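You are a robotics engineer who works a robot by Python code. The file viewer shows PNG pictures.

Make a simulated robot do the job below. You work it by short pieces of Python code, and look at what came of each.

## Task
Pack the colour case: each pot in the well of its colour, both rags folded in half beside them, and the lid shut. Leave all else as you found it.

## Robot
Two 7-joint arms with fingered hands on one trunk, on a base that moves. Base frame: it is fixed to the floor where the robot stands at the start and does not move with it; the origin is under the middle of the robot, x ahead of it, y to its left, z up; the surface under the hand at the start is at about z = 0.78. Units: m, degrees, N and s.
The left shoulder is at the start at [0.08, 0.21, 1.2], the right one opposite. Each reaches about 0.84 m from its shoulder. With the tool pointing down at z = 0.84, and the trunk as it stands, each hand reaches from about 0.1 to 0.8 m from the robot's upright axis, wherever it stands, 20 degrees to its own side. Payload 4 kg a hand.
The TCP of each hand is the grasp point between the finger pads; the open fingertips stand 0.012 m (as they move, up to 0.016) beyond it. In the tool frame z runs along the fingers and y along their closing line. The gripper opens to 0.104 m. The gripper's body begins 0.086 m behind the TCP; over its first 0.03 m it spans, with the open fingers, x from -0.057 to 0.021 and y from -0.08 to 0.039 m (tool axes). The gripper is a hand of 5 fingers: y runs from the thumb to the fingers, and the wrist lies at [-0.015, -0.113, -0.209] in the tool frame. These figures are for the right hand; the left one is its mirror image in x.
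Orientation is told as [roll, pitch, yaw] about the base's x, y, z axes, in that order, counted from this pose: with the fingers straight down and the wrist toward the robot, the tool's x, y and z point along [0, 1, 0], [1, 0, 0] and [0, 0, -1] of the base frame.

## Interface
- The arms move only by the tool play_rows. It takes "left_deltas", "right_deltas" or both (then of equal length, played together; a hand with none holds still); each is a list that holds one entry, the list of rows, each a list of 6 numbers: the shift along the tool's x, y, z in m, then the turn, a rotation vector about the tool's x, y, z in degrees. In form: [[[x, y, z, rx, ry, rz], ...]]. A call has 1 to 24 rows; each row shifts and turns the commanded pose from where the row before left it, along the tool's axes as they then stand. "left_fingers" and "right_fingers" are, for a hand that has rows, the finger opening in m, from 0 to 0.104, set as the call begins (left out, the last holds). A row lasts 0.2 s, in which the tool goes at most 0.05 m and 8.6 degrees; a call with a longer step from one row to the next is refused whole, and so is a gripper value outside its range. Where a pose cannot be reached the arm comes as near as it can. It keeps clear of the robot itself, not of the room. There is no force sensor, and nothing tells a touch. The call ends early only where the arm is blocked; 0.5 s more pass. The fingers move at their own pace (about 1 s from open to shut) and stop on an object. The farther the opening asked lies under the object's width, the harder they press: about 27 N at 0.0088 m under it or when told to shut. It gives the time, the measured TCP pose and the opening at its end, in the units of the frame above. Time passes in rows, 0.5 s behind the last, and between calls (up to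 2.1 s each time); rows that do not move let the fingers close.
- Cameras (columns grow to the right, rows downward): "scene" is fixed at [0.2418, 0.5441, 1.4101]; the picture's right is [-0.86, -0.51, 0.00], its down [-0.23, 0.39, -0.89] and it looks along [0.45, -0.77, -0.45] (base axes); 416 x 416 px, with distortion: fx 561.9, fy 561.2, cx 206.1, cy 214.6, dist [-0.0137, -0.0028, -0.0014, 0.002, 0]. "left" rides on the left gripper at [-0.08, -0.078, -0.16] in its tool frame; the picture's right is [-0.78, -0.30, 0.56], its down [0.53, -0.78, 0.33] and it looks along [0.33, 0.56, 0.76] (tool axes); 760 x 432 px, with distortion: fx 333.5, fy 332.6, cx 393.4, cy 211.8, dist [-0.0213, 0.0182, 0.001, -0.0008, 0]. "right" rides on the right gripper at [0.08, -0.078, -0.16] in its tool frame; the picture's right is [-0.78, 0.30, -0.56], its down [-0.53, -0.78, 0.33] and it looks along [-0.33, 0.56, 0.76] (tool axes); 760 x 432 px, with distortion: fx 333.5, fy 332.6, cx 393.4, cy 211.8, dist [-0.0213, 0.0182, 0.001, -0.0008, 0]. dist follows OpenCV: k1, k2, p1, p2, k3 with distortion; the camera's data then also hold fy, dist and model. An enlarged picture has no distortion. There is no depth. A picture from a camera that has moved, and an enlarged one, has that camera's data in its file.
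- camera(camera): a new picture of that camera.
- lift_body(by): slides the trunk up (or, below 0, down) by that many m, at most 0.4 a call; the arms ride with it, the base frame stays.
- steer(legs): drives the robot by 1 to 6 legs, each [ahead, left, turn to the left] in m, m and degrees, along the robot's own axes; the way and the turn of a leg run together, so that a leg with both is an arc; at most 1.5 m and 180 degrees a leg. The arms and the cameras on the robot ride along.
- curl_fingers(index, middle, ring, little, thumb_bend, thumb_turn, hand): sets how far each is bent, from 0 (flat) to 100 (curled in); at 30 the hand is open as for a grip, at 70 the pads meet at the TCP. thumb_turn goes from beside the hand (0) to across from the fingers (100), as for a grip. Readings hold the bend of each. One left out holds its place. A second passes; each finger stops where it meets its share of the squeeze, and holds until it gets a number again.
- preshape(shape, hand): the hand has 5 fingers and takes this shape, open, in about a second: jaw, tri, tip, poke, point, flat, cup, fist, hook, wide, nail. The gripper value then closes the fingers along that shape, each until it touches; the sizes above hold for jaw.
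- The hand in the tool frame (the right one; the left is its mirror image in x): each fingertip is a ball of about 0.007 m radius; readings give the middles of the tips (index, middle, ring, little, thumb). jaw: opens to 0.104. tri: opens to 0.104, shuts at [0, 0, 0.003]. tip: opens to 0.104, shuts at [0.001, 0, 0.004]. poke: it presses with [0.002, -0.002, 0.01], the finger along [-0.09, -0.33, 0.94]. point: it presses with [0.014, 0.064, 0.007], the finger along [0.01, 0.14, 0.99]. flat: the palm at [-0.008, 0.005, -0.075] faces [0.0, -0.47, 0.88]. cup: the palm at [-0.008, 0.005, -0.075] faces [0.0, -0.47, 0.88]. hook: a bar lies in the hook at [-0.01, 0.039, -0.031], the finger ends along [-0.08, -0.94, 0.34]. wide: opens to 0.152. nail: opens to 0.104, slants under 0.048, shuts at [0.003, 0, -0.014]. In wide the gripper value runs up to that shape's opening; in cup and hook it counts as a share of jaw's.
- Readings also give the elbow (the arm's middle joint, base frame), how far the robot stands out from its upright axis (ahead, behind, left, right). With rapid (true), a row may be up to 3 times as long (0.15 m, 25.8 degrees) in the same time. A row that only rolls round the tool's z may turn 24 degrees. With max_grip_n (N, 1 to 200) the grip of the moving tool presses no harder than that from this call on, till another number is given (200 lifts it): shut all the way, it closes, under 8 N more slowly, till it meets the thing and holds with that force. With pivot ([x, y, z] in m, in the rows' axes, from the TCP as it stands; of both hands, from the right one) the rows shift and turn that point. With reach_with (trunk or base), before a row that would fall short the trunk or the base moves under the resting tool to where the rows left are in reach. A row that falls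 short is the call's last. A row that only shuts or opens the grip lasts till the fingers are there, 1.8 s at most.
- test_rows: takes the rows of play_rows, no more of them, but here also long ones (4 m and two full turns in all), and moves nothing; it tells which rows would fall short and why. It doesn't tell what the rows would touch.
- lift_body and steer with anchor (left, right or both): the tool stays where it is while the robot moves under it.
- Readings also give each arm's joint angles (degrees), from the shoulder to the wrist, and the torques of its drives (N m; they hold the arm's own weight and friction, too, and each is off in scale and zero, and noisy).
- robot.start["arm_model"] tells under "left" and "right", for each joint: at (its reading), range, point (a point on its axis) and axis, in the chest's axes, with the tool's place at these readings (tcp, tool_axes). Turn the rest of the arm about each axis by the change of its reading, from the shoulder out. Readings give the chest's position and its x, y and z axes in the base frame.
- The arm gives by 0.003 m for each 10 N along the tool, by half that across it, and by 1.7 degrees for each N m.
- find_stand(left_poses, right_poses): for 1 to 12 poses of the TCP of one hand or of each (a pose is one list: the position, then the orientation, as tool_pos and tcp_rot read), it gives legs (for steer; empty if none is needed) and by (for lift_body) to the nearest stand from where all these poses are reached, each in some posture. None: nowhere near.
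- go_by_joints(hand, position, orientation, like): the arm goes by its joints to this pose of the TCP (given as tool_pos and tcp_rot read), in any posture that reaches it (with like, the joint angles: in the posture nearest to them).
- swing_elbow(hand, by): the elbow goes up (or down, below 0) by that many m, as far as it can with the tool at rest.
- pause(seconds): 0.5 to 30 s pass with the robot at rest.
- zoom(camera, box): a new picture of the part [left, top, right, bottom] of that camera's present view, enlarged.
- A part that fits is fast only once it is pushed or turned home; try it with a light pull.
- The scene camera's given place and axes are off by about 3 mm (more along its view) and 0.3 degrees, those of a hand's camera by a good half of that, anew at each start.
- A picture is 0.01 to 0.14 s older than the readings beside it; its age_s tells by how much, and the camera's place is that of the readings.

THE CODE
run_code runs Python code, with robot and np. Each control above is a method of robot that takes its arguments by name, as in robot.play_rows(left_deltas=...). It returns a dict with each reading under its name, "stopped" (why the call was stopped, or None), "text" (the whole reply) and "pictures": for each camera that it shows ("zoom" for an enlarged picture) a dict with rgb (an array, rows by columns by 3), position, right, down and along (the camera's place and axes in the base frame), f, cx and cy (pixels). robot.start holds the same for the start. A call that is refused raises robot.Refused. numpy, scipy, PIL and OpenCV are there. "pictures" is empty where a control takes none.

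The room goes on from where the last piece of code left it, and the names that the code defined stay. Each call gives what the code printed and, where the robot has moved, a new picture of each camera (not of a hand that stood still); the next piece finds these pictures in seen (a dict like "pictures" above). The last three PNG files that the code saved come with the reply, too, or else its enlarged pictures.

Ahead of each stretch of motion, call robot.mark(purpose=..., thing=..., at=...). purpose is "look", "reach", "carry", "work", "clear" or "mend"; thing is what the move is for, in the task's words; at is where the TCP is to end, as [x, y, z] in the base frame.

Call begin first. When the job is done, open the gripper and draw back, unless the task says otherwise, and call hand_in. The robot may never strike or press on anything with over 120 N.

Request:
begin()

```text
The code runs in /workdir/runs/start0.
time: 0.0
left_tool_pos: [0.5547, 0.2334, 1.0642]
left_tcp_rot: [0.1, 0.1, -0.1]
left_width: 0.1038
left_shape: jaw
left_bend: [30.0, 30.0, 30.0, 30.0, 30.0, 97.0]
left_fingertips: [[-0.0058, 0.0582, 0.0032], [0.0107, 0.0594, 0.0032], [0.0272, 0.0604, -0.0001], [0.0426, 0.0567, -0.0196], [-0.0004, -0.0594, 0.0024]]
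left_joint angles: [7.7, 53.3, -1.9, 97.1, 5.6, -113.2, -2.1]
left_joint torques: [0.22, 16.25, 0.55, 4.34, 0.08, 0.55, 0.0]
left_elbow: [0.3075, 0.2411, 1.0039]
right_tool_pos: [0.5409, -0.2393, 1.1566]
right_tcp_rot: [-0.1, 0.1, 0.0]
right_width: 0.1033
right_shape: jaw
right_bend: [30.0, 30.0, 30.0, 30.0, 30.0, 97.0]
right_fingertips: [[0.0066, 0.0577, 0.0035], [-0.0113, 0.0593, 0.004], [-0.0279, 0.0591, -0.0006], [-0.043, 0.0573, -0.0186], [-0.0004, -0.0591, 0.0022]]
right_joint angles: [-22.1, 79.5, 37.8, 92.6, -41.4, -115.6, -35.9]
right_joint torques: [-0.26, 13.25, -2.19, 0.15, 0.39, 0.64, 0.06]
right_elbow: [0.3458, -0.0885, 1.1305]
trunk travel left (down, up): [-0.575, 0.265]
robot x, y, heading: [-0.0017, -0.0024, 0.1]
stands out: [0.631, 0.27, 0.297, 0.303]
chest position: [0.0036, 0.0013, 1.2006]
chest axes: [[1.0, 0.0, -0.0031], [0.0, 1.0, -0.0003], [0.0031, 0.0003, 1.0]]
at 0 s; pictures: scene, right, left
```

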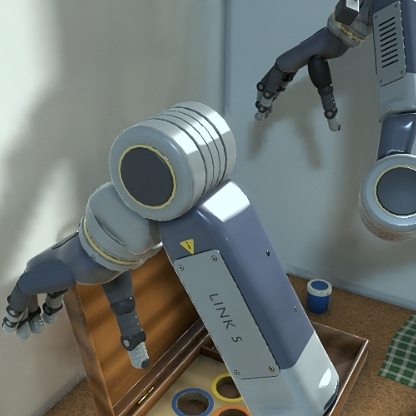

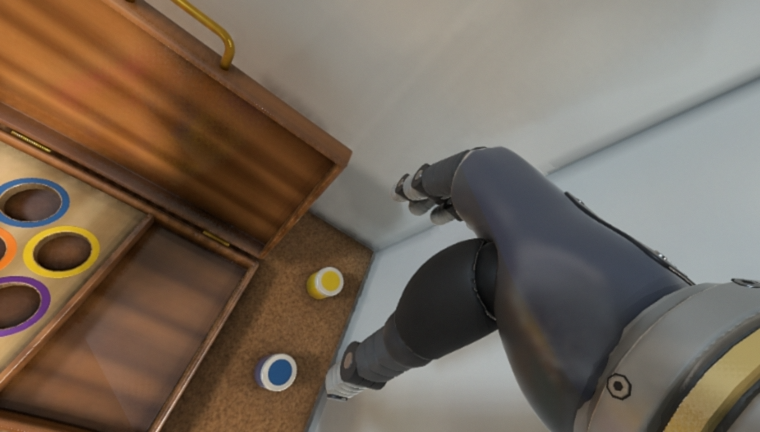

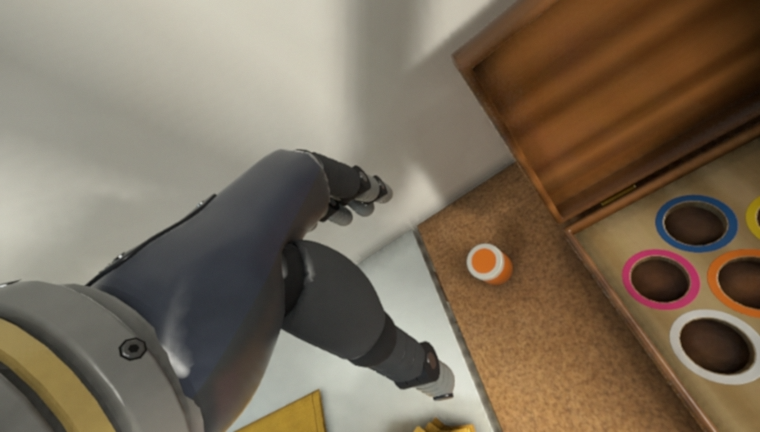

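```python
import json
s=robot.start
print(s.keys())
for k,v in s['pictures'].items():
    print(k,{a:(b if a!='rgb' else b.shape) for a,b in v.items()})
print(json.dumps(s['arm_model'],default=str))
print([m for m in dir(robot) if not m.startswith('_')])
from PIL import Image
for k,v in s['pictures'].items():
    im=Image.fromarray(v['rgb']); im.resize((im.width*2,im.height*2),Image.LANCZOS).save(f'start_{k}.png')
```

```text
dict_keys(['stopped', 'text', 'time', 'left_tool_pos', 'left_tcp_rot', 'left_width', 'left_shape', 'left_bend', 'left_fingertips', 'left_joint angles', 'left_joint torques', 'left_elbow', 'right_tool_pos', 'right_tcp_rot', 'right_width', 'right_shape', 'right_bend', 'right_fingertips', 'right_joint angles', 'right_joint torques', 'right_elbow', 'trunk travel left (down, up)', 'robot x, y, heading', 'stands out', 'chest position', 'chest axes', 'pictures', 'arm_model'])
scene {'position': array([0.2418, 0.5441, 1.4101]), 'right': array([-0.863 , -0.5051,  0.    ]), 'down': array([-0.2267,  0.3873, -0.8937]), 'along': array([ 0.4514, -0.7713, -0.4488]), 'f': 561.9, 'cx': 206.1, 'cy': 214.6, 'fy': 561.2, 'dist': array([-0.0137, -0.0028, -0.0014,  0.002 ,  0.    ]), 'model': 'radial', 'age_s': 0.078, 'rgb': (416, 416, 3)}
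right {'position': array([ 0.4626, -0.1592,  1.3164]), 'right': array([ 0.2962, -0.777 ,  0.5555]), 'down': array([-0.777 , -0.5342, -0.3328]), 'along': array([ 0.5555, -0.3331, -0.7619]), 'f': 333.5, 'cx': 393.4, 'cy': 211.8, 'fy': 332.6, 'dist': array([-0.0213,  0.0182,  0.001 , -0.0008,  0.    ]), 'model': 'radial', 'age_s': 0.045, 'rgb': (432, 760, 3)}
left {'position': array([0.4772, 0.156 , 1.2244]), 'right': array([-0.296 , -0.7757, -0.5574]), 'down': array([-0.7782,  0.5342, -0.3303]), 'along': array([ 0.5539,  0.3359, -0.7618]), 'f': 333.5, 'cx': 393.4, 'cy': 211.8, 'fy': 332.6, 'dist': array([-0.0213,  0.0182,  0.001 , -0.0008,  0.    ]), 'model': 'radial', 'age_s': 0.046, 'rgb': (432, 760, 3)}
{"left": {"at": [7.68, 53.29, -1.91, 97.08, 5.62, -113.25, -2.07], "range": [[-107.0, 107.0], [-66.0, 124.0], [-147.0, 147.0], [2.0, 147.0], [-164.0, 164.0], [-115.0, 115.0], [-172.0, 172.0]], "point": [[0.076, 0.2096, 0.0704], [0.0762, 0.2096, 0.0004], [0.1479, 0.2193, -0.0532], [0.3032, 0.2409, -0.1942], [0.3331, 0.2418, -0.1009], [0.4334, 0.2485, 0.0767], [0.4758, 0.2486, 0.021]], "axis": [[-0.0031, -0.0003, 1.0], [0.1337, -0.991, 0.0001], [-0.7963, -0.1074, 0.5953], [0.1139, -0.9931, -0.0267], [-0.4913, -0.033, -0.8703], [0.0289, -0.9994, 0.0216], [-0.6059, -0.0003, 0.7956]], "slides": [false, false, false, false, false, false, false], "tcp": [0.5479, 0.2336, -0.132], "tool_axes": [[-0.0001, 1.0, 0.0003], [1.0, 0.0001, 0.0051], [0.0051, 0.0003, -1.0]]}, "right": {"at": [-22.12, 79.47, 37.8, 92.63, -41.45, -115.55, -35.95], "range": [[-107.0, 107.0], [-66.0, 124.0], [-147.0, 147.0], [2.0, 147.0], [-164.0, 164.0], [-115.0, 115.0], [-172.0, 172.0]], "point": [[0.076, -0.2104, 0.0703], [0.0762, -0.2104, 0.0003], [0.1583, -0.1771, -0.0159], [0.3424, -0.089, -0.0692], [0.3546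, -0.1469, 0.0091], [0.4198, -0.255, 0.1693], [0.4622, -0.255, 0.1136]], "axis": [[0.0031, 0.0003, -1.0], [0.3765, -0.9264, 0.0009], [0.9114, 0.3702, -0.1797], [0.1957, -0.774, -0.6022], [0.3198, -0.5302, 0.7853], [-0.467, -0.8093, -0.3563], [0.6058, 0.0006, -0.7956]], "slides": [false, false, false, false, false, false, false], "tcp": [0.5343, -0.2399, -0.0394], "tool_axes": [[0.0, 1.0, 0.0007], [1.0, 0.0, 0.0051], [0.0051, 0.0007, -1.0]]}}
['Refused', 'start']
at 0 s; pictures: start_scene.png, start_right.png, start_left.png
```

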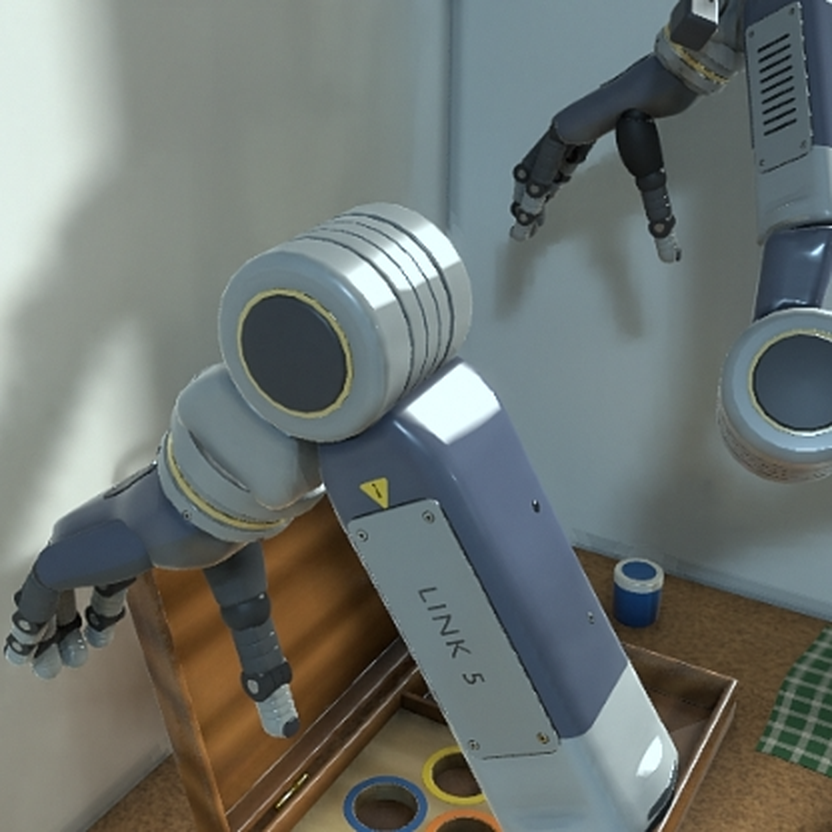

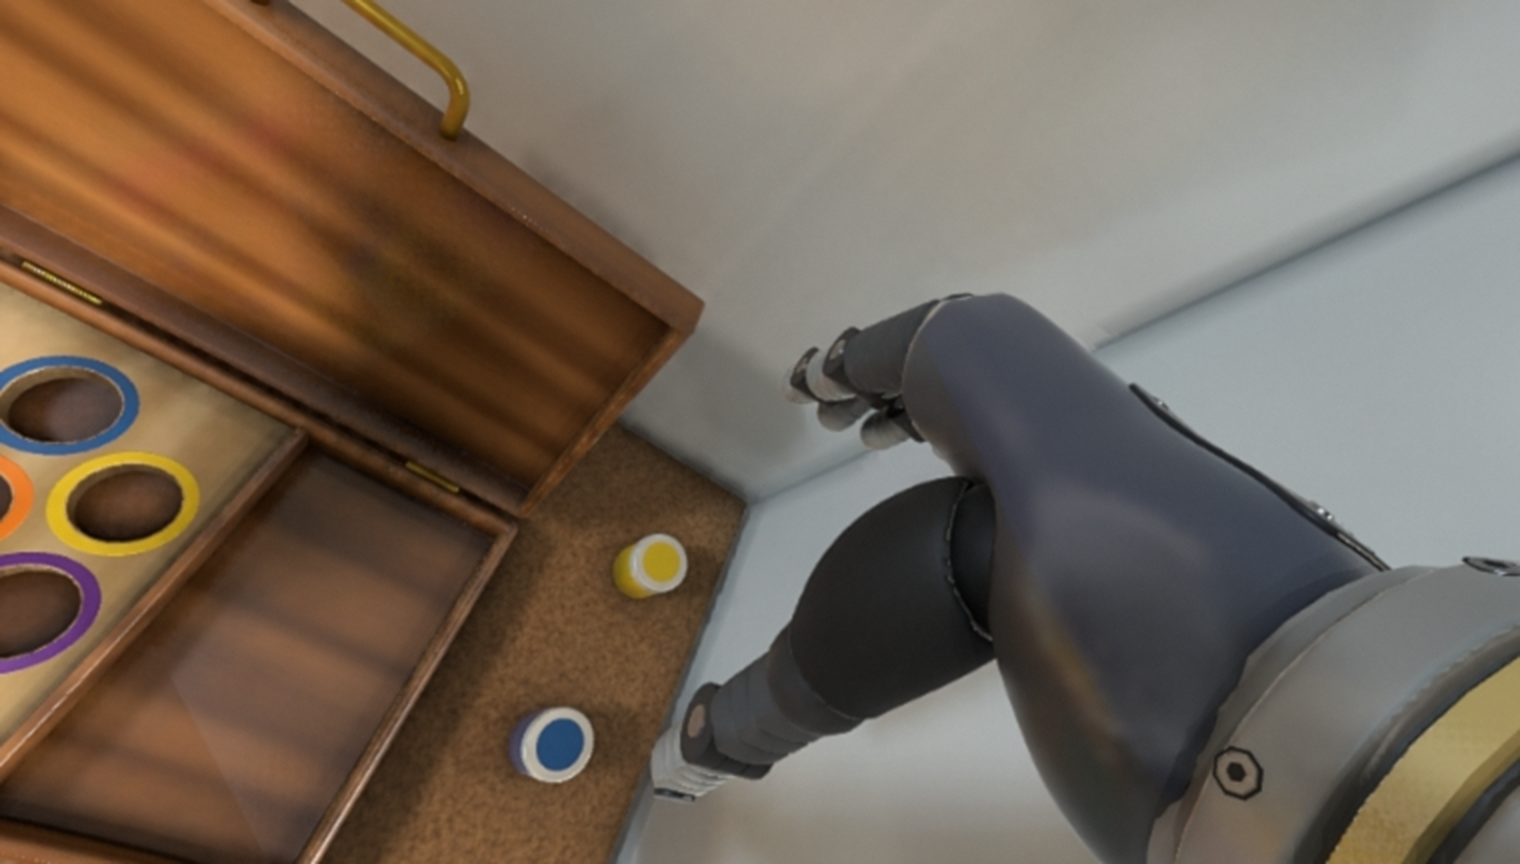

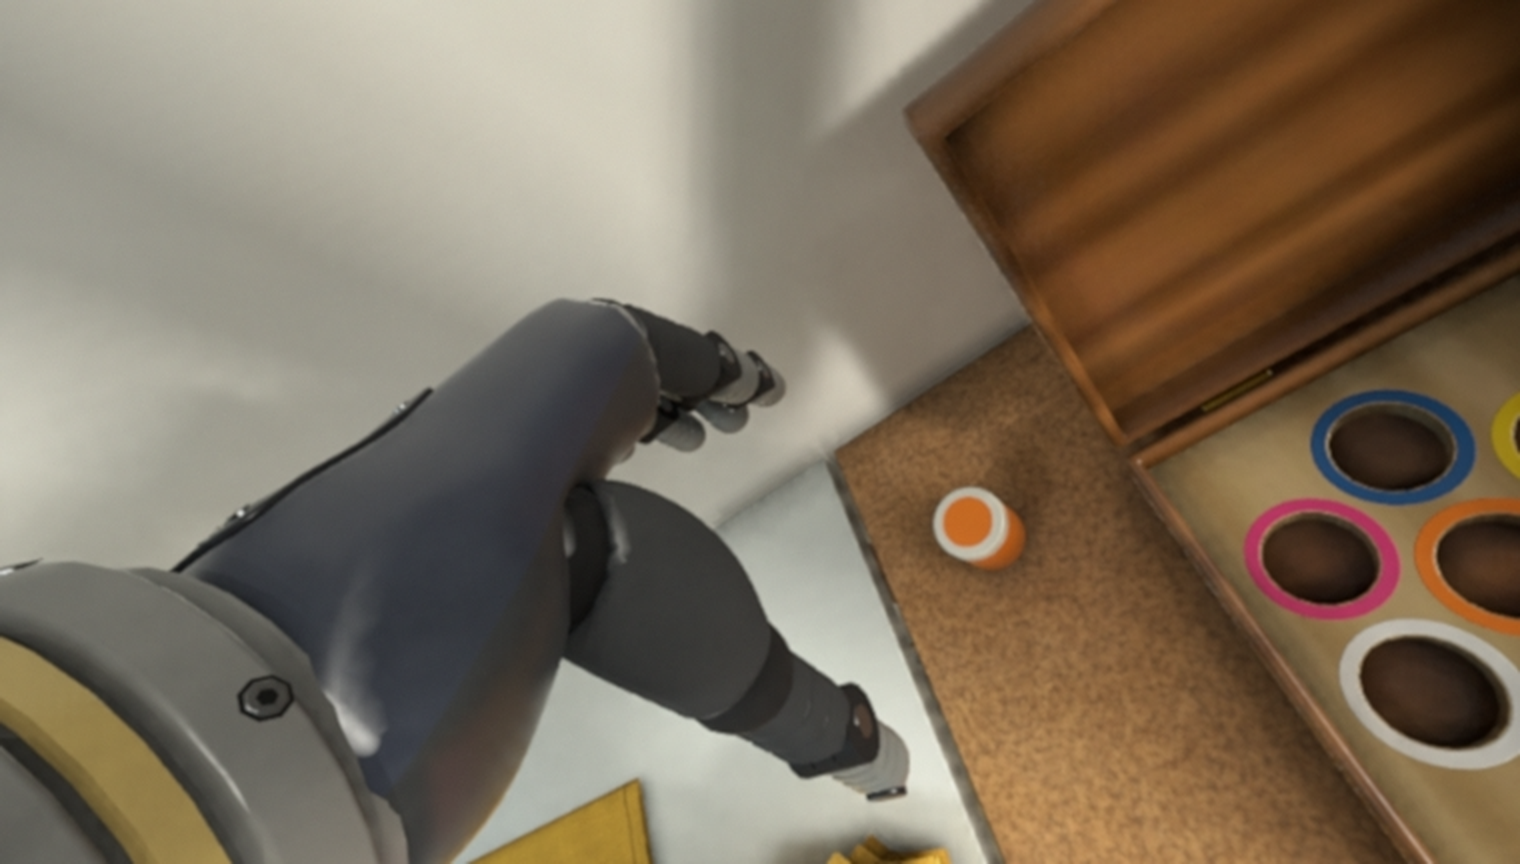

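```python
import cv2
from scipy.spatial.transform import Rotation as Rot
from PIL import Image, ImageDraw
def Kd(p):
    K=np.array([[p['f'],0,p['cx']],[0,p.get('fy',p['f']),p['cy']],[0,0,1.]])
    d=np.array(p.get('dist',np.zeros(5)),float) if p.get('dist') is not None else np.zeros(5)
    return K,d
def camR(p): return np.stack([p['right'],p['down'],p['along']],1).astype(float)
def ray(p,u,v):
    K,d=Kd(p)
    x=cv2.undistortPoints(np.array([[[u,v]]],float),K,d)[0,0]
    r=camR(p)@np.array([x[0],x[1],1.]); return np.array(p['position'],float),r/np.linalg.norm(r)
def onz(p,u,v,z):
    o,r=ray(p,u,v); return o+r*(z-o[2])/r[2]
def proj(p,P):
    P=np.atleast_2d(P).astype(float); K,d=Kd(p)
    c=(P-p['position'])@camR(p)
    x=c[:,0]/c[:,2]; y=c[:,1]/c[:,2]; r2=x*x+y*y
    k=1+d[0]*r2+d[1]*r2*r2+d[4]*r2**3
    xd=x*k+2*d[2]*x*y+d[3]*(r2+2*x*x); yd=y*k+d[2]*(r2+2*y*y)+2*d[3]*x*y
    uv=np.stack([K[0,0]*xd+K[0,2],K[1,1]*yd+K[1,2]],1)
    uv[(c[:,2]<=0.01)|(r2>3.0)]=-1e4
    return uv
def tri(obs):
    A=np.zeros((3,3));b=np.zeros(3);rs=[]
    for p,u,v in obs:
        o,r=ray(p,u,v); M=np.eye(3)-np.outer(r,r); A+=M;b+=M@o; rs.append((o,M))
    X=np.linalg.solve(A,b); return X,[float(np.linalg.norm(M@(X-o))) for o,M in rs]
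def ortho(p,z,xr=(0.1,0.9),yr=(-0.6,0.6),res=0.001,grid=0.05,name=None):
    xs=np.arange(xr[1],xr[0],-res); ys=np.arange(yr[1],yr[0],-res)
    Y,X=np.meshgrid(ys,xs); P=np.stack([X.ravel(),Y.ravel(),np.full(X.size,z)],1)
    uv=proj(p,P).astype(np.float32)
    im=cv2.remap(p['rgb'],uv[:,0].reshape(X.shape),uv[:,1].reshape(X.shape),cv2.INTER_CUBIC)
    im=np.ascontiguousarray(im)
    if grid:
        ov=im.copy()
        for x in np.arange(np.ceil(xr[0]/grid)*grid,xr[1],grid):
            r=int(round((xr[1]-x)/res)); cv2.line(ov,(0,r),(im.shape[1],r),(0,255,255),1)
        for y in np.arange(np.ceil(yr[0]/grid)*grid,yr[1],grid):
            c=int(round((yr[1]-y)/res)); cv2.line(ov,(c,0),(c,im.shape[0]),(0,255,255),1)
        im=cv2.addWeighted(ov,0.3,im,0.7,0)
        for x in np.arange(np.ceil(xr[0]/grid)*grid,xr[1],grid):
            r=int(round((xr[1]-x)/res)); cv2.putText(im,f'{x:.2f}',(2,r-2),0,0.4,(255,255,255),1)
        for y in np.arange(np.ceil(yr[0]/grid)*grid,yr[1],grid):
            c=int(round((yr[1]-y)/res)); cv2.putText(im,f'{y:.2f}',(c+2,12),0,0.4,(255,255,255),1)
    if name: Image.fromarray(im).save(name)
    return im
S0=robot.start['pictures']
for k in S0: ortho(S0[k],0.78,name=f'o_{k}.png')
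```

```text
at 0 s; pictures: o_scene.png, o_right.png, o_left.png
```

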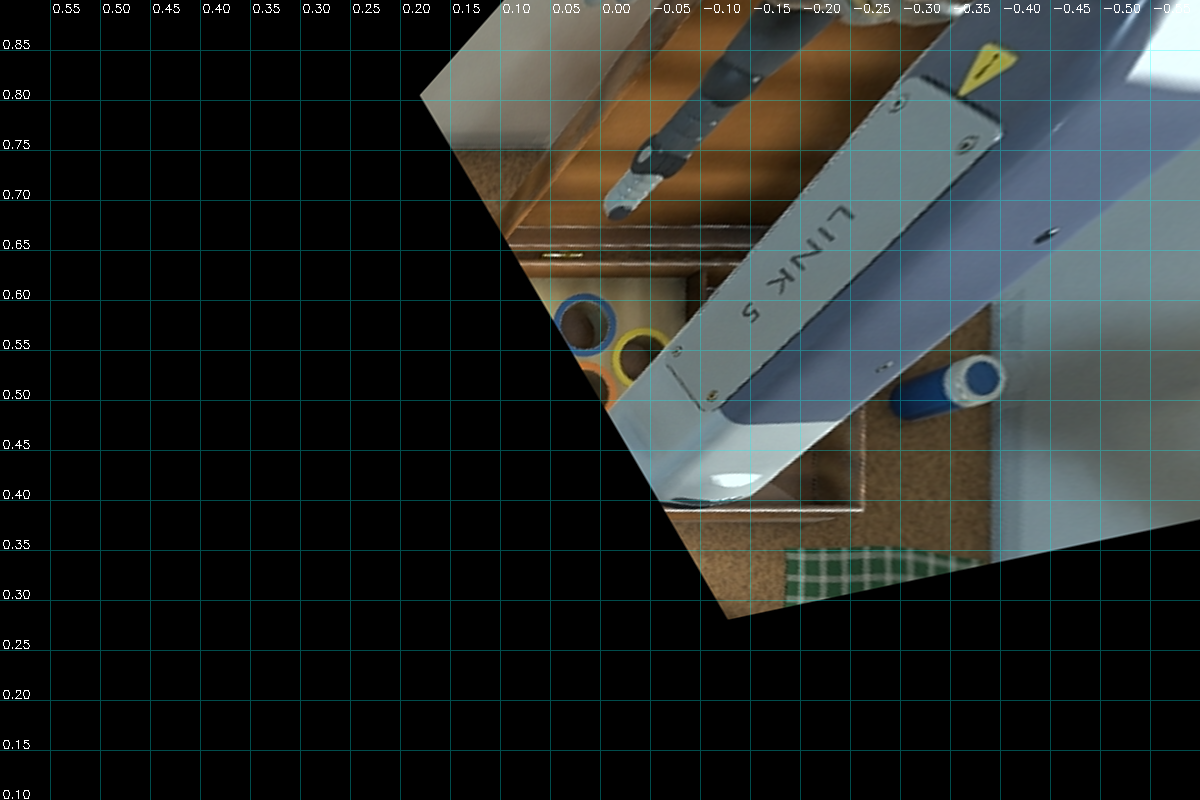

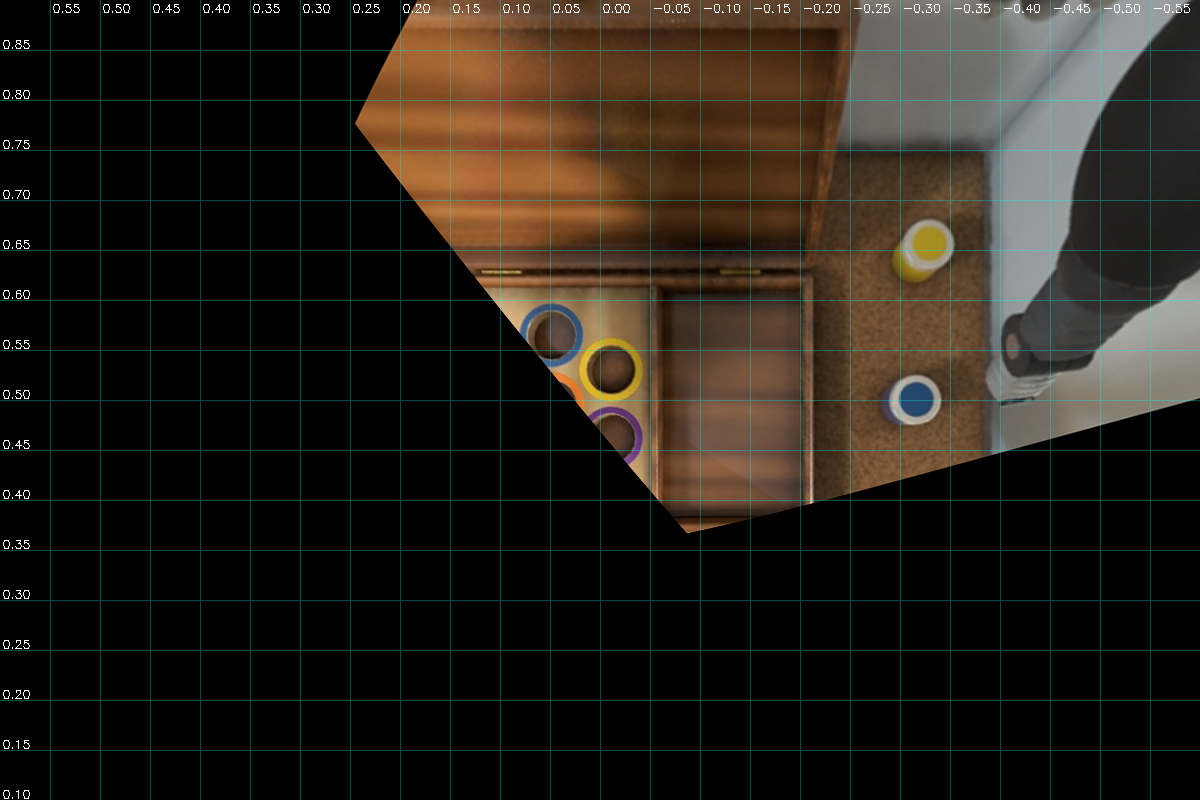

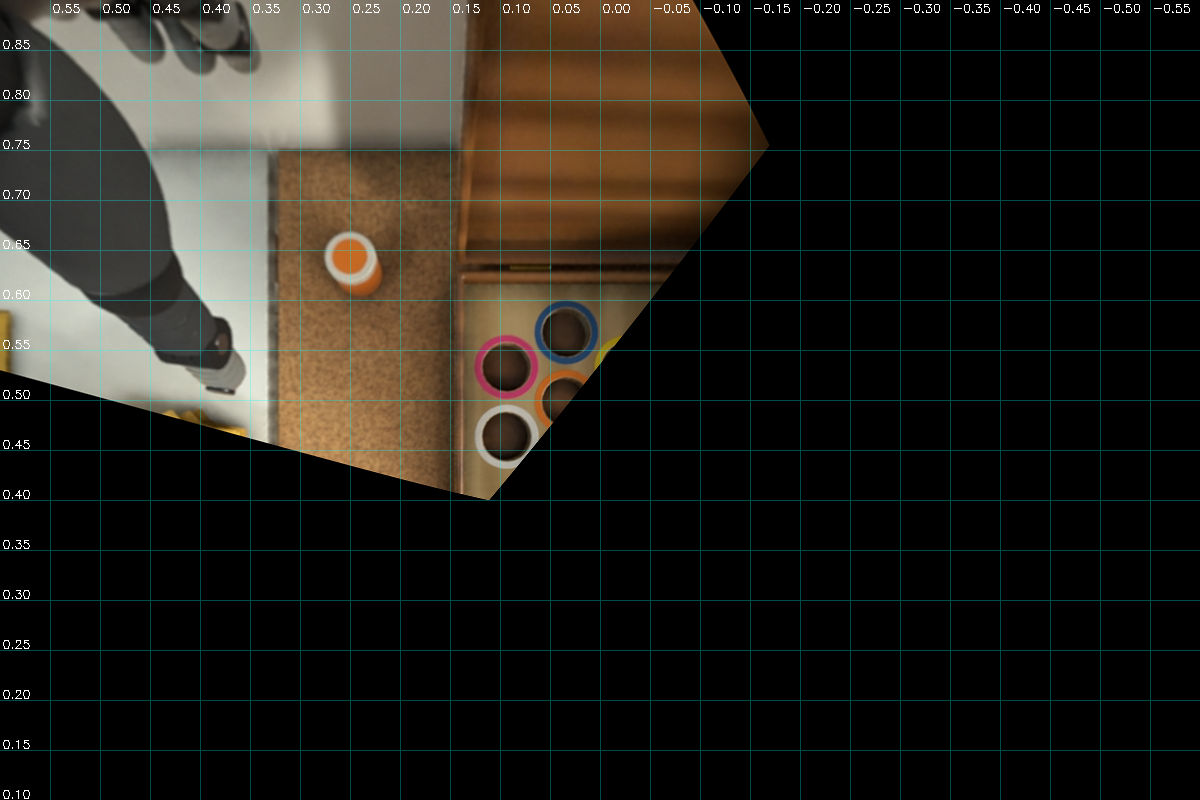

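```python
R0=np.array([[0,1,0],[1,0,0],[0,0,-1.]]).T
def rpy2R(rpy): return Rot.from_euler('xyz',rpy,degrees=True).as_matrix()@R0
def R2rpy(R): return Rot.from_matrix(R@R0.T).as_euler('xyz',degrees=True)
ST=dict(robot.start)
def pose(h): return np.array(ST[h+'_tool_pos'],float),rpy2R(ST[h+'_tcp_rot'])
def delta(p0,Ra,p1,Rb):
    return list(map(float,np.r_[Ra.T@(p1-p0),np.degrees(Rot.from_matrix(Ra.T@Rb).as_rotvec())]))
for h,tg,rp in [('left',[0.42,0.2,1.1],[0,0,-60]),('right',[0.42,-0.15,1.1],[0,0,60])]:
    p,R=pose(h)
    r=robot.test_rows(**{h+'_deltas':[[delta(p,R,np.array(tg),rpy2R(rp))]]})
    print(r.keys()); print(r['text'])
z=robot.zoom(camera='left',box=[200,332,500,432])
z2=robot.zoom(camera='scene',box=[276,256,416,416])
print({k:v for k,v in z['pictures']['zoom'].items() if k!='rgb'},z['pictures']['zoom']['rgb'].shape)
```

```text
dict_keys(['stopped', 'text', 'every row is in reach', 'left fingertips at the last pose, as now bent (base frame)', 'pictures'])
every row is in reach
left fingertips at the last pose, as now bent (base frame): [[0.443, 0.147, 1.098], [0.458, 0.155, 1.097], [0.473, 0.162, 1.101], [0.484, 0.173, 1.12], [0.389, 0.251, 1.098]]
dict_keys(['stopped', 'text', 'right hand would fall short', 'right fingertips at the last pose, as now bent (base frame)', 'pictures'])
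right hand would fall short: row 1 (row 1: the arm would meet the robot's body; short by 0.031 m and 12.0 degrees; another posture of the arm reaches the last pose; with reach_with the robot looks for a place from which the rows are in reach)
right fingertips at the last pose, as now bent (base frame): [[0.443, -0.097, 1.098], [0.459, -0.104, 1.097], [0.473, -0.113, 1.101], [0.485, -0.122, 1.12], [0.39, -0.201, 1.099]]
{'position': array([0.4772, 0.156 , 1.2244]), 'right': array([-0.296 , -0.7757, -0.5574]), 'down': array([-0.7782,  0.5342, -0.3303]), 'along': array([ 0.5539,  0.3359, -0.7618]), 'f': 840.8, 'cx': 489.3, 'cy': -130.8, 'age_s': 0.046} (434, 760, 3)
at 0 s; pictures: scene, 004_zoom.png, 005_zoom.png
```

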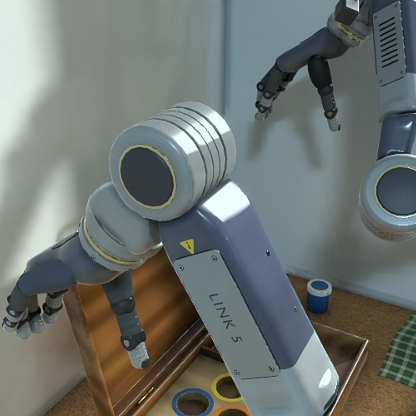

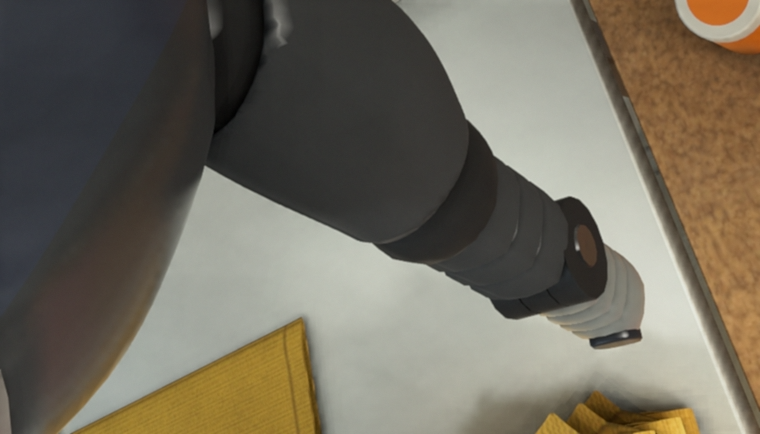

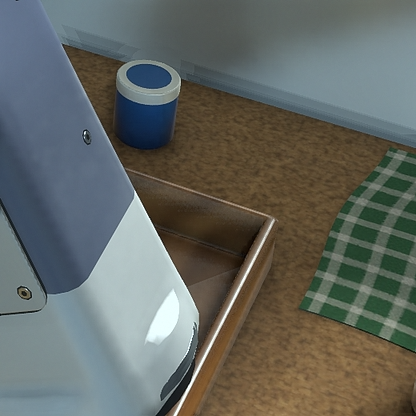

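```python
AM=robot.start['arm_model']
def chest():
    return np.array(ST['chest position'],float),np.array(ST['chest axes'],float).T
def fk(h,q,ch=None):
    m=AM[h]; R=np.eye(3); t=np.zeros(3); pts=[];axs=[]
    for i in range(7):
        p=np.array(m['point'][i]); a=np.array(m['axis'][i]); a=a/np.linalg.norm(a)
        pts.append(R@p+t); axs.append(R@a)
        Ri=Rot.from_rotvec(a*np.radians(q[i]-m['at'][i])).as_matrix()
        t=R@(p-Ri@p)+t; R=R@Ri
    tcp=R@np.array(m['tcp'])+t; Rt=R@np.array(m['tool_axes']).T
    c,C=ch if ch is not None else chest()
    return c+C@tcp,C@Rt,np.array(pts)@C.T+c,np.array(axs)@C.T
for h in ['left','right']:
    p,R,pts,_=fk(h,ST[h+'_joint angles']); print(p.round(4),R2rpy(R).round(2));print(pts.round(3))
def T(h,wps,show=True):
    p,R=pose(h); rows=[]
    for tg,rp in wps:
        R1=rpy2R(rp) if np.ndim(rp)==1 else rp
        rows.append(delta(p,R,np.array(tg,float),R1)); p,R=np.array(tg,float),R1
    r=robot.test_rows(**{h+'_deltas':[rows]})
    t=r['text'].split('\n')[0]
    if show: print(h,wps[-1],t)
    return t
for tg,rp in [([0.45,-0.15,1.1],[0,0,45]),([0.48,-0.15,1.1],[0,0,60]),([0.42,-0.2,1.05],[0,0,30]),([0.40,-0.2,1.05],[0,0,0]),([0.35,-0.2,1.0],[0,0,0]),([0.45,-0.1,1.08],[0,0,70])]:
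    T('right',[(tg,rp)])
for tg,rp in [([0.35,0.3,1.1],[0,0,0]),([0.35,0.4,1.05],[0,0,0]),([0.40,0.4,1.1],[0,0,-30]),([0.35,0.45,1.1],[0,0,-30]),([0.35,0.5,1.1],[0,0,20])]:
    T('left',[(tg,rp)])
```

```text
[0.5513 0.2352 1.0671] [ 0.03 -0.19  0.03]
[[0.08  0.211 1.271]
 [0.08  0.211 1.201]
 [0.151 0.221 1.147]
 [0.306 0.242 1.005]
 [0.336 0.243 1.099]
 [0.437 0.25  1.276]
 [0.479 0.25  1.22 ]]
[ 0.5378 -0.2384  1.1598] [ 0.1  -0.11  0.01]
[[ 0.08  -0.209  1.271]
 [ 0.08  -0.209  1.201]
 [ 0.162 -0.176  1.184]
 [ 0.346 -0.088  1.131]
 [ 0.358 -0.146  1.209]
 [ 0.424 -0.254  1.369]
 [ 0.466 -0.254  1.313]]
right ([0.45, -0.15, 1.1], [0, 0, 45]) every row is in reach
right ([0.48, -0.15, 1.1], [0, 0, 60]) every row is in reach
right ([0.42, -0.2, 1.05], [0, 0, 30]) every row is in reach
right ([0.4, -0.2, 1.05], [0, 0, 0]) every row is in reach
right ([0.35, -0.2, 1.0], [0, 0, 0]) every row is in reach
right ([0.45, -0.1, 1.08], [0, 0, 70]) every row is in reach
left ([0.35, 0.3, 1.1], [0, 0, 0]) every row is in reach
left ([0.35, 0.4, 1.05], [0, 0, 0]) every row is in reach
left ([0.4, 0.4, 1.1], [0, 0, -30]) every row is in reach
left ([0.35, 0.45, 1.1], [0, 0, -30]) every row is in reach
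left ([0.35, 0.5, 1.1], [0, 0, 20]) every row is in reach
at 0 s; pictures: scene
```

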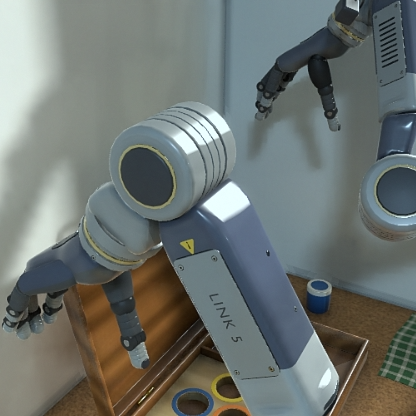

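```python
CAMT={}
for h in ['left','right']:
    p,R=pose(h); c=S0[h]
    CAMT[h]=(R.T@(c['position']-p),R.T@camR(c))
print(CAMT)
def vcam(h,p,R):
    c=dict(S0[h]); c['position']=p+R@CAMT[h][0]; M=R@CAMT[h][1]
    c['right'],c['down'],c['along']=M[:,0],M[:,1],M[:,2]; return c
maskL=np.full((432,760,3),255,np.uint8)
cv2.fillPoly(maskL,[np.array([(0,285),(85,285),(280,150),(392,180),(350,225),(300,240),(380,300),(455,385),(440,400),(285,330),(235,432),(0,432)])],(60,60,60))
ims=[]
for tg,rp in [([0.40,0.36,1.08],[0,0,-50]),([0.45,0.45,1.1],[0,0,-80]),([0.36,0.4,1.12],[0,0,-20]),([0.42,0.45,1.15],[0,0,-45])]:
    c=vcam('left',np.array(tg),rpy2R(rp)); c['rgb']=maskL
    ims.append(ortho(c,0.78,xr=(0,0.8),yr=(-0.4,0.9),res=0.002,grid=0.1)); T('left',[(tg,rp)])
Image.fromarray(np.vstack([np.hstack(ims[:2]),np.hstack(ims[2:])])).save('fp.png')
```

```text
{'left': (array([-0.07725566, -0.07764428, -0.16019981]), array([[-0.777188  ,  0.53226131,  0.33553781],
       [-0.2936724 , -0.7785535 ,  0.55464165],
       [ 0.5565578 ,  0.33258881,  0.76141991]])), 'right': (array([ 0.07982121, -0.07857878, -0.15980266]), array([[-0.77796925, -0.53361598, -0.33177142],
       [ 0.29523002, -0.77641797,  0.55682892],
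       [-0.55465915,  0.33508746,  0.76150952]]))}
left ([0.4, 0.36, 1.08], [0, 0, -50]) every row is in reach
left ([0.45, 0.45, 1.1], [0, 0, -80]) every row is in reach
left ([0.36, 0.4, 1.12], [0, 0, -20]) every row is in reach
left ([0.42, 0.45, 1.15], [0, 0, -45]) every row is in reach
at 0 s; pictures: scene, fp.png
```

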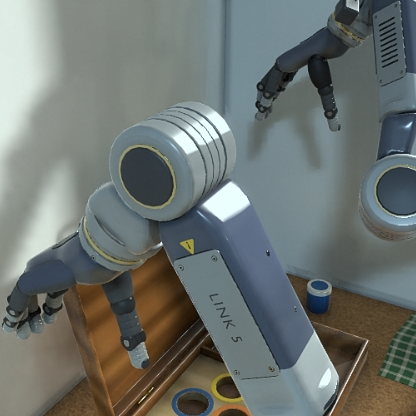

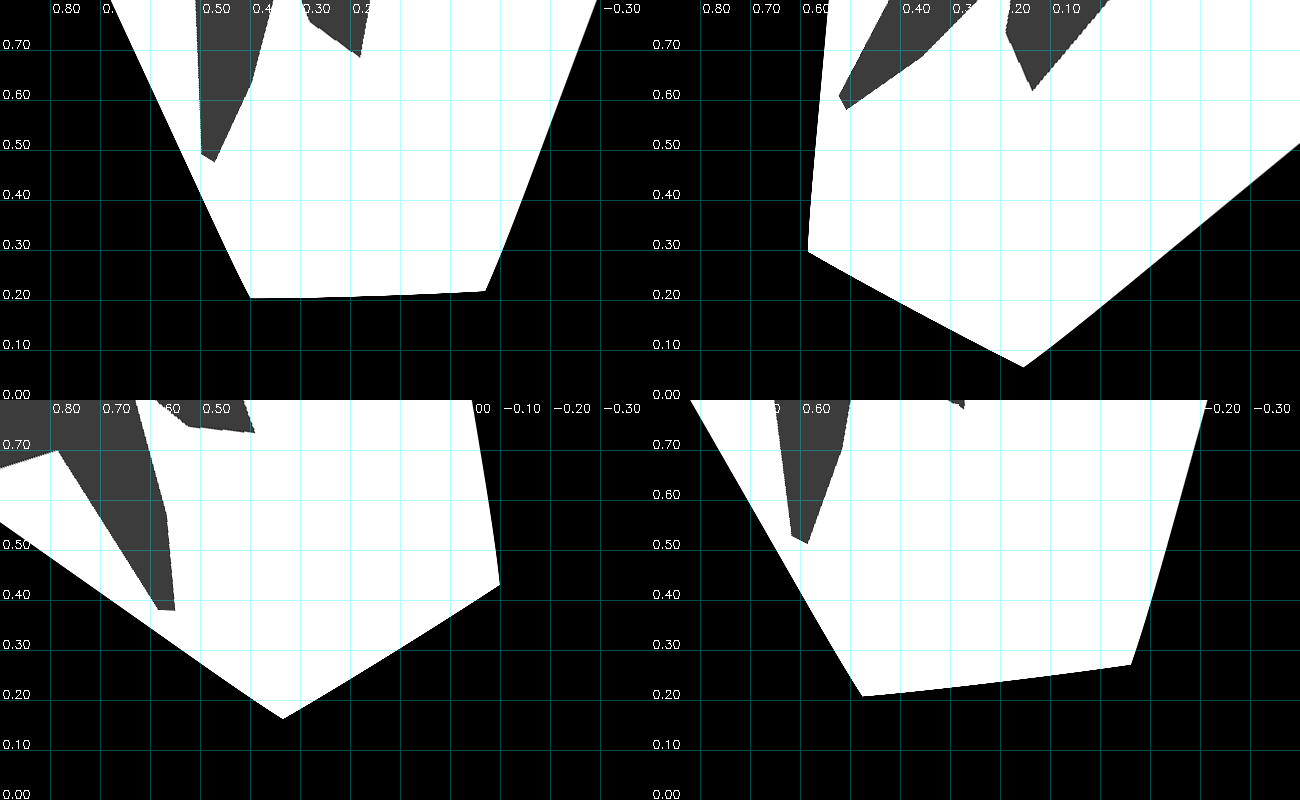

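```python
CMD={h:pose(h) for h in ['left','right']}
LOG=[]
def upd(r):
    for k,v in r.items():
        if k not in('pictures','text'): ST[k]=v
    return r
def asR(rp): return rpy2R(rp) if np.ndim(rp)==1 else np.array(rp)
def dense(p0,Ra,wps,blend=0.04):
    P=[np.array(p0,float)]+[np.array(w[0],float) for w in wps]
    Rs=[Ra]+[asR(w[1]) for w in wps]
    n=len(P)-1
    def at(u):
        i=min(int(u),n-1); f=u-i
        rv=Rot.from_matrix(Rs[i].T@Rs[i+1]).as_rotvec()
        return P[i]+(P[i+1]-P[i])*f, Rs[i]@Rot.from_rotvec(rv*f).as_matrix()
    def mix(a,b,f):
        rv=Rot.from_matrix(a[1].T@b[1]).as_rotvec()
        return a[0]+(b[0]-a[0])*f, a[1]@Rot.from_rotvec(rv*f).as_matrix()
    L=[max(np.linalg.norm(P[i+1]-P[i]),1e-6) for i in range(n)]
    out=[]; u0=0
    for i in range(1,n+1):
        b=(wps[i-1][2] if len(wps[i-1])>2 else blend) if i<n else 0
        fa=min(0.5,b/L[i-1]) if i<n else 0
        fb=min(0.5,b/L[i]) if i<n else 0
        for u in np.linspace(u0,i-fa,30): out.append(at(u))
        if i<n and b>0:
            A,B,C=at(i-fa),at(i),at(i+fb)
            for f in np.linspace(0,1,20): out.append(mix(mix(A,B,f),mix(B,C,f),f))
        u0=i+fb
    return out
def metric(D,v,w):
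    s=[0]
    for a,b in zip(D[:-1],D[1:]):
        s.append(s[-1]+max(np.linalg.norm(b[0]-a[0])/v,np.degrees(Rot.from_matrix(a[1].T@b[1]).magnitude())/w,1e-9))
    return np.array(s)
def profile(S,N=None,endslow=True):
    # speeds per row, ramped at both ends
    def sp(N):
        i=np.arange(N); a=np.minimum(1,0.45*(i+1)); b=np.minimum(1,0.3*(N-i)) if endslow else np.ones(N)
        return np.minimum(a,b)
    if N is None:
        N=1
        while sp(N).sum()<S: N+=1
    x=sp(N); return np.cumsum(x)/x.sum()*S
def sample(D,s,ss):
    out=[]
    for x in ss:
        j=int(np.clip(np.searchsorted(s,x),1,len(s)-1)); f=np.clip((x-s[j-1])/(s[j]-s[j-1]),0,1)
        a,b=D[j-1],D[j]; rv=Rot.from_matrix(a[1].T@b[1]).as_rotvec()
        out.append((a[0]+(b[0]-a[0])*f,a[1]@Rot.from_rotvec(rv*f).as_matrix()))
    return out
def plan(h,wps,v=0.045,w=8.0,N=None,blend=0.04,start=None):
    p,R=start if start is not None else CMD[h]
    D=dense(p,R,wps,blend); s=metric(D,v,w)
    return sample(D,s,profile(s[-1],N))
def torows(h,poses,start=None):
    p,R=start if start is not None else CMD[h]; rows=[]
    for q,Q in poses: rows.append(delta(p,R,q,Q)); p,R=q,Q
    return rows
def rep(hs=('left','right')):
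    for h in hs:
        p,R=pose(h)
        print(h,'pos',p.round(4),'rpy',ST[h+'_tcp_rot'],'w',ST[h+'_width'],'err',(p-CMD[h][0]).round(4),'elbow',ST[h+'_elbow'],'q',ST[h+'_joint angles'])
def play(P,fing={},test=True,**kw):
    # P: dict hand -> list of poses
    n=max(len(v) for v in P.values())
    P={h:list(v)+[v[-1]]*(n-len(v)) for h,v in P.items()}
    k=int(np.ceil(n/24)); cuts=[round(i*n/k) for i in range(k+1)]
    for a,b in zip(cuts[:-1],cuts[1:]):
        args={h+'_deltas':[torows(h,v[a:b])] for h,v in P.items()}
        if test:
            t=robot.test_rows(**args)['text']
            if 'every row is in reach' not in t: print('NOT RUN:',t); raise RuntimeError('reach')
        if a==0: args.update({h+'_fingers':float(f) for h,f in fing.items()})
        r=upd(robot.play_rows(**args,**kw)); LOG.append(r['text'])
        for h,v in P.items(): CMD[h]=v[b-1]
        if r['stopped']:
            print('STOPPED',r['stopped']); print(r['text'])
            for h in P: CMD[h]=pose(h)
            raise RuntimeError('stopped')
    return r
def go(h,wps,f=None,v=0.045,w=8.0,blend=0.04,N=None,**kw):
    r=play({h:plan(h,wps,v,w,N,blend)},{h:f} if f is not None else {},**kw); rep([h]); return r
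def mark(purpose,thing,at): robot.mark(purpose=purpose,thing=thing,at=[round(float(x),3) for x in at])
tg=[0.43,0.33,1.10]
mark('look','pots and rags',tg)
r=go('left',[(tg,[0,0,-72])])
print(r['text']); print(r['pictures'].keys())
```

```text
left pos [0.4286 0.3304 1.0999] rpy [-0.3, -0.1, -71.6] w 0.1038 err [-0.0014  0.0004 -0.0001] elbow [0.2007, 0.4592, 1.0891] q [61.9, 71.2, -38.8, 85.6, 96.7, -115.3, -47.3]
time: 3.3
left_tool_pos: [0.4286, 0.3304, 1.0999]
left_tcp_rot: [-0.3, -0.1, -71.6]
left_width: 0.1038
left_shape: jaw
left_bend: [30.0, 30.0, 30.0, 30.0, 30.0, 97.0]
left_fingertips: [[-0.0058, 0.0582, 0.0032], [0.0107, 0.0594, 0.0032], [0.0272, 0.0604, -0.0001], [0.0426, 0.0567, -0.0196], [-0.0004, -0.0594, 0.0024]]
left_joint angles: [61.9, 71.2, -38.8, 85.6, 96.7, -115.3, -47.3]
left_joint torques: [0.02, 16.34, 5.35, 2.46, 0.8, 0.28, 0.04]
left_elbow: [0.2007, 0.4592, 1.0891]
right_tool_pos: [0.5417, -0.2383, 1.1576]
right_tcp_rot: [-0.2, 0.1, 0.0]
right_width: 0.1033
right_shape: jaw
right_bend: [30.0, 30.0, 30.0, 30.0, 30.0, 97.0]
right_fingertips: [[0.0066, 0.0577, 0.0035], [-0.0113, 0.0593, 0.004], [-0.0279, 0.0591, -0.0006], [-0.043, 0.0573, -0.0186], [-0.0004, -0.0591, 0.0022]]
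right_joint angles: [-22.1, 79.3, 37.9, 92.5, -41.4, -115.4, -35.9]
right_joint torques: [-0.24, 13.29, -2.19, 0.15, 0.43, 0.62, 0.03]
right_elbow: [0.3458, -0.0885, 1.1305]
left joints allow a turn about the tool's z of: [50.0, -130.0]
trunk travel left (down, up): [-0.575, 0.265]
robot x, y, heading: [-0.0017, -0.0024, 0.1]
stands out: [0.618, 0.27, 0.525, 0.302]
chest position: [0.0034, 0.0011, 1.2005]
chest axes: [[1.0, 0.0, -0.0027], [0.0, 1.0, -0.0011], [0.0027, 0.0011, 1.0]]
dict_keys([])
at 3 s; pictures: scene, left
```

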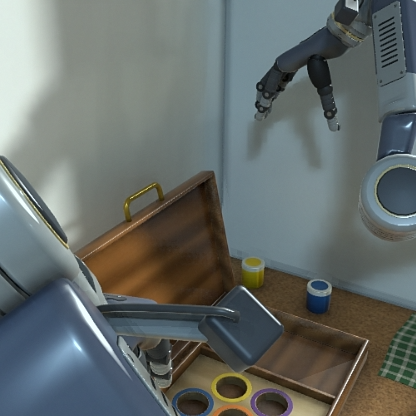

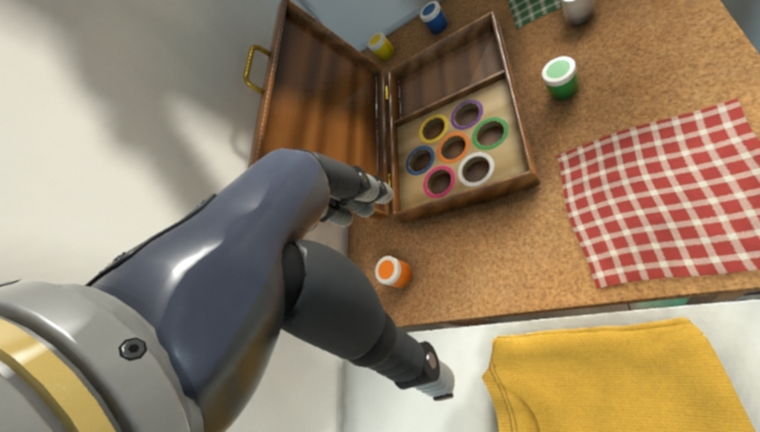

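```python
S1={k:v for k,v in seen.items()}
ortho(S1['left'],0.78,xr=(0.0,0.8),yr=(-0.45,0.6),name='o_left.png')
def Z(cam,box,name=None):
    z=robot.zoom(camera=cam,box=[int(b) for b in box])['pictures']['zoom']
    if name: Image.fromarray(z['rgb']).save(name)
    return z
z1=Z('left',[360,0,680,180],'z1.png')
z2=Z('left',[520,80,760,320],'z2.png')
```

```text
at 3 s; pictures: o_left.png, z1.png, z2.png
```

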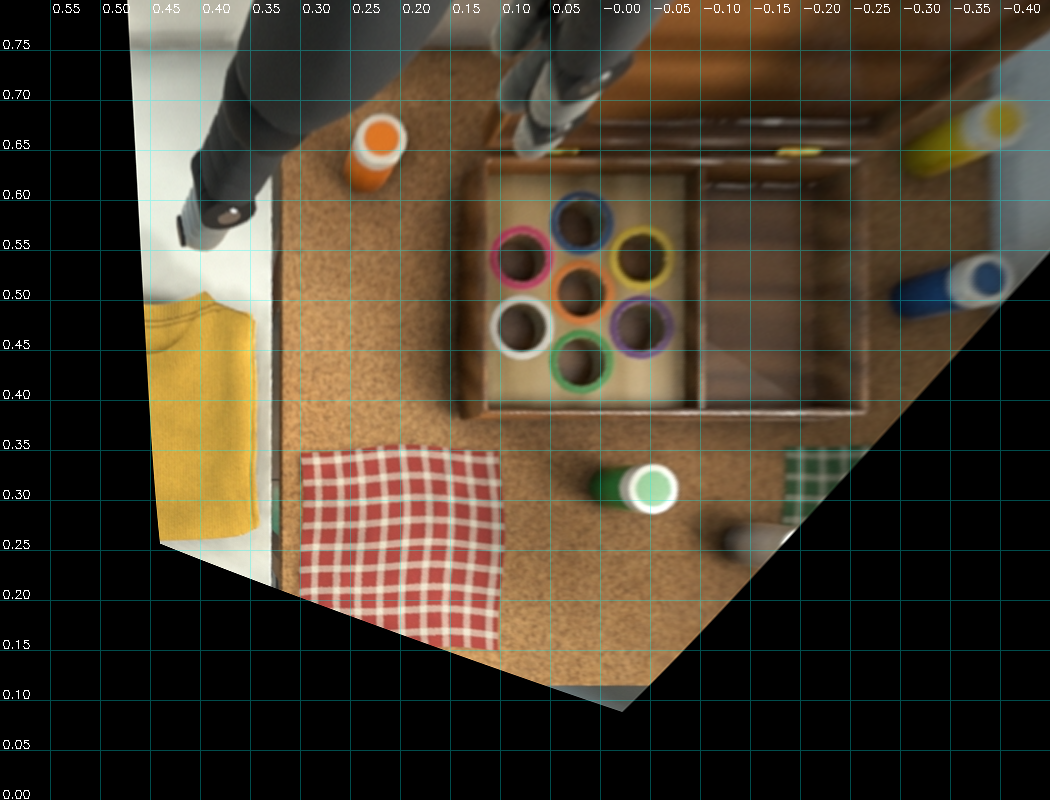

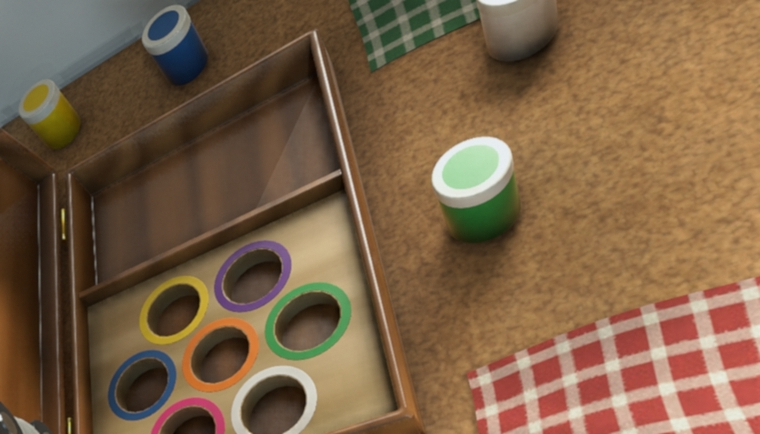

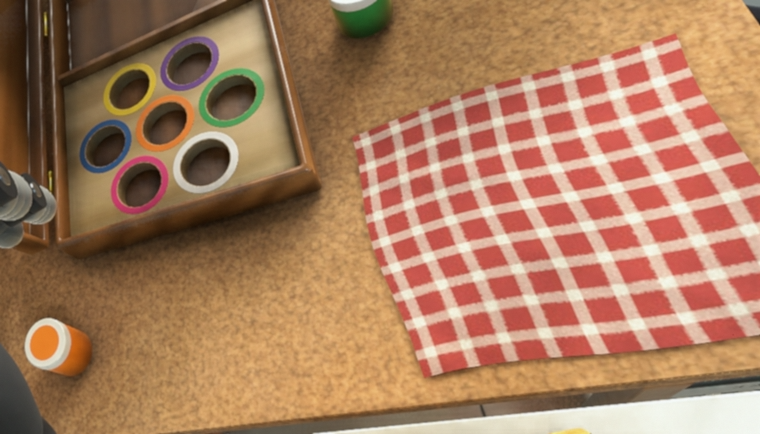

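```python
ZA=Z('right',[0,100,300,432],'z1.png')
ZB=Z('scene',[150,240,416,416],'z2.png')
ZC=Z('left',[370,0,560,230],'z3.png')
for z in (ZA,ZB,ZC): print(z['rgb'].shape,z['f'])
```

```text
(434, 760, 3) 432.8
(416, 416, 3) 876.3
(434, 760, 3) 622.4
at 3 s; pictures: z1.png, z2.png, z3.png
```

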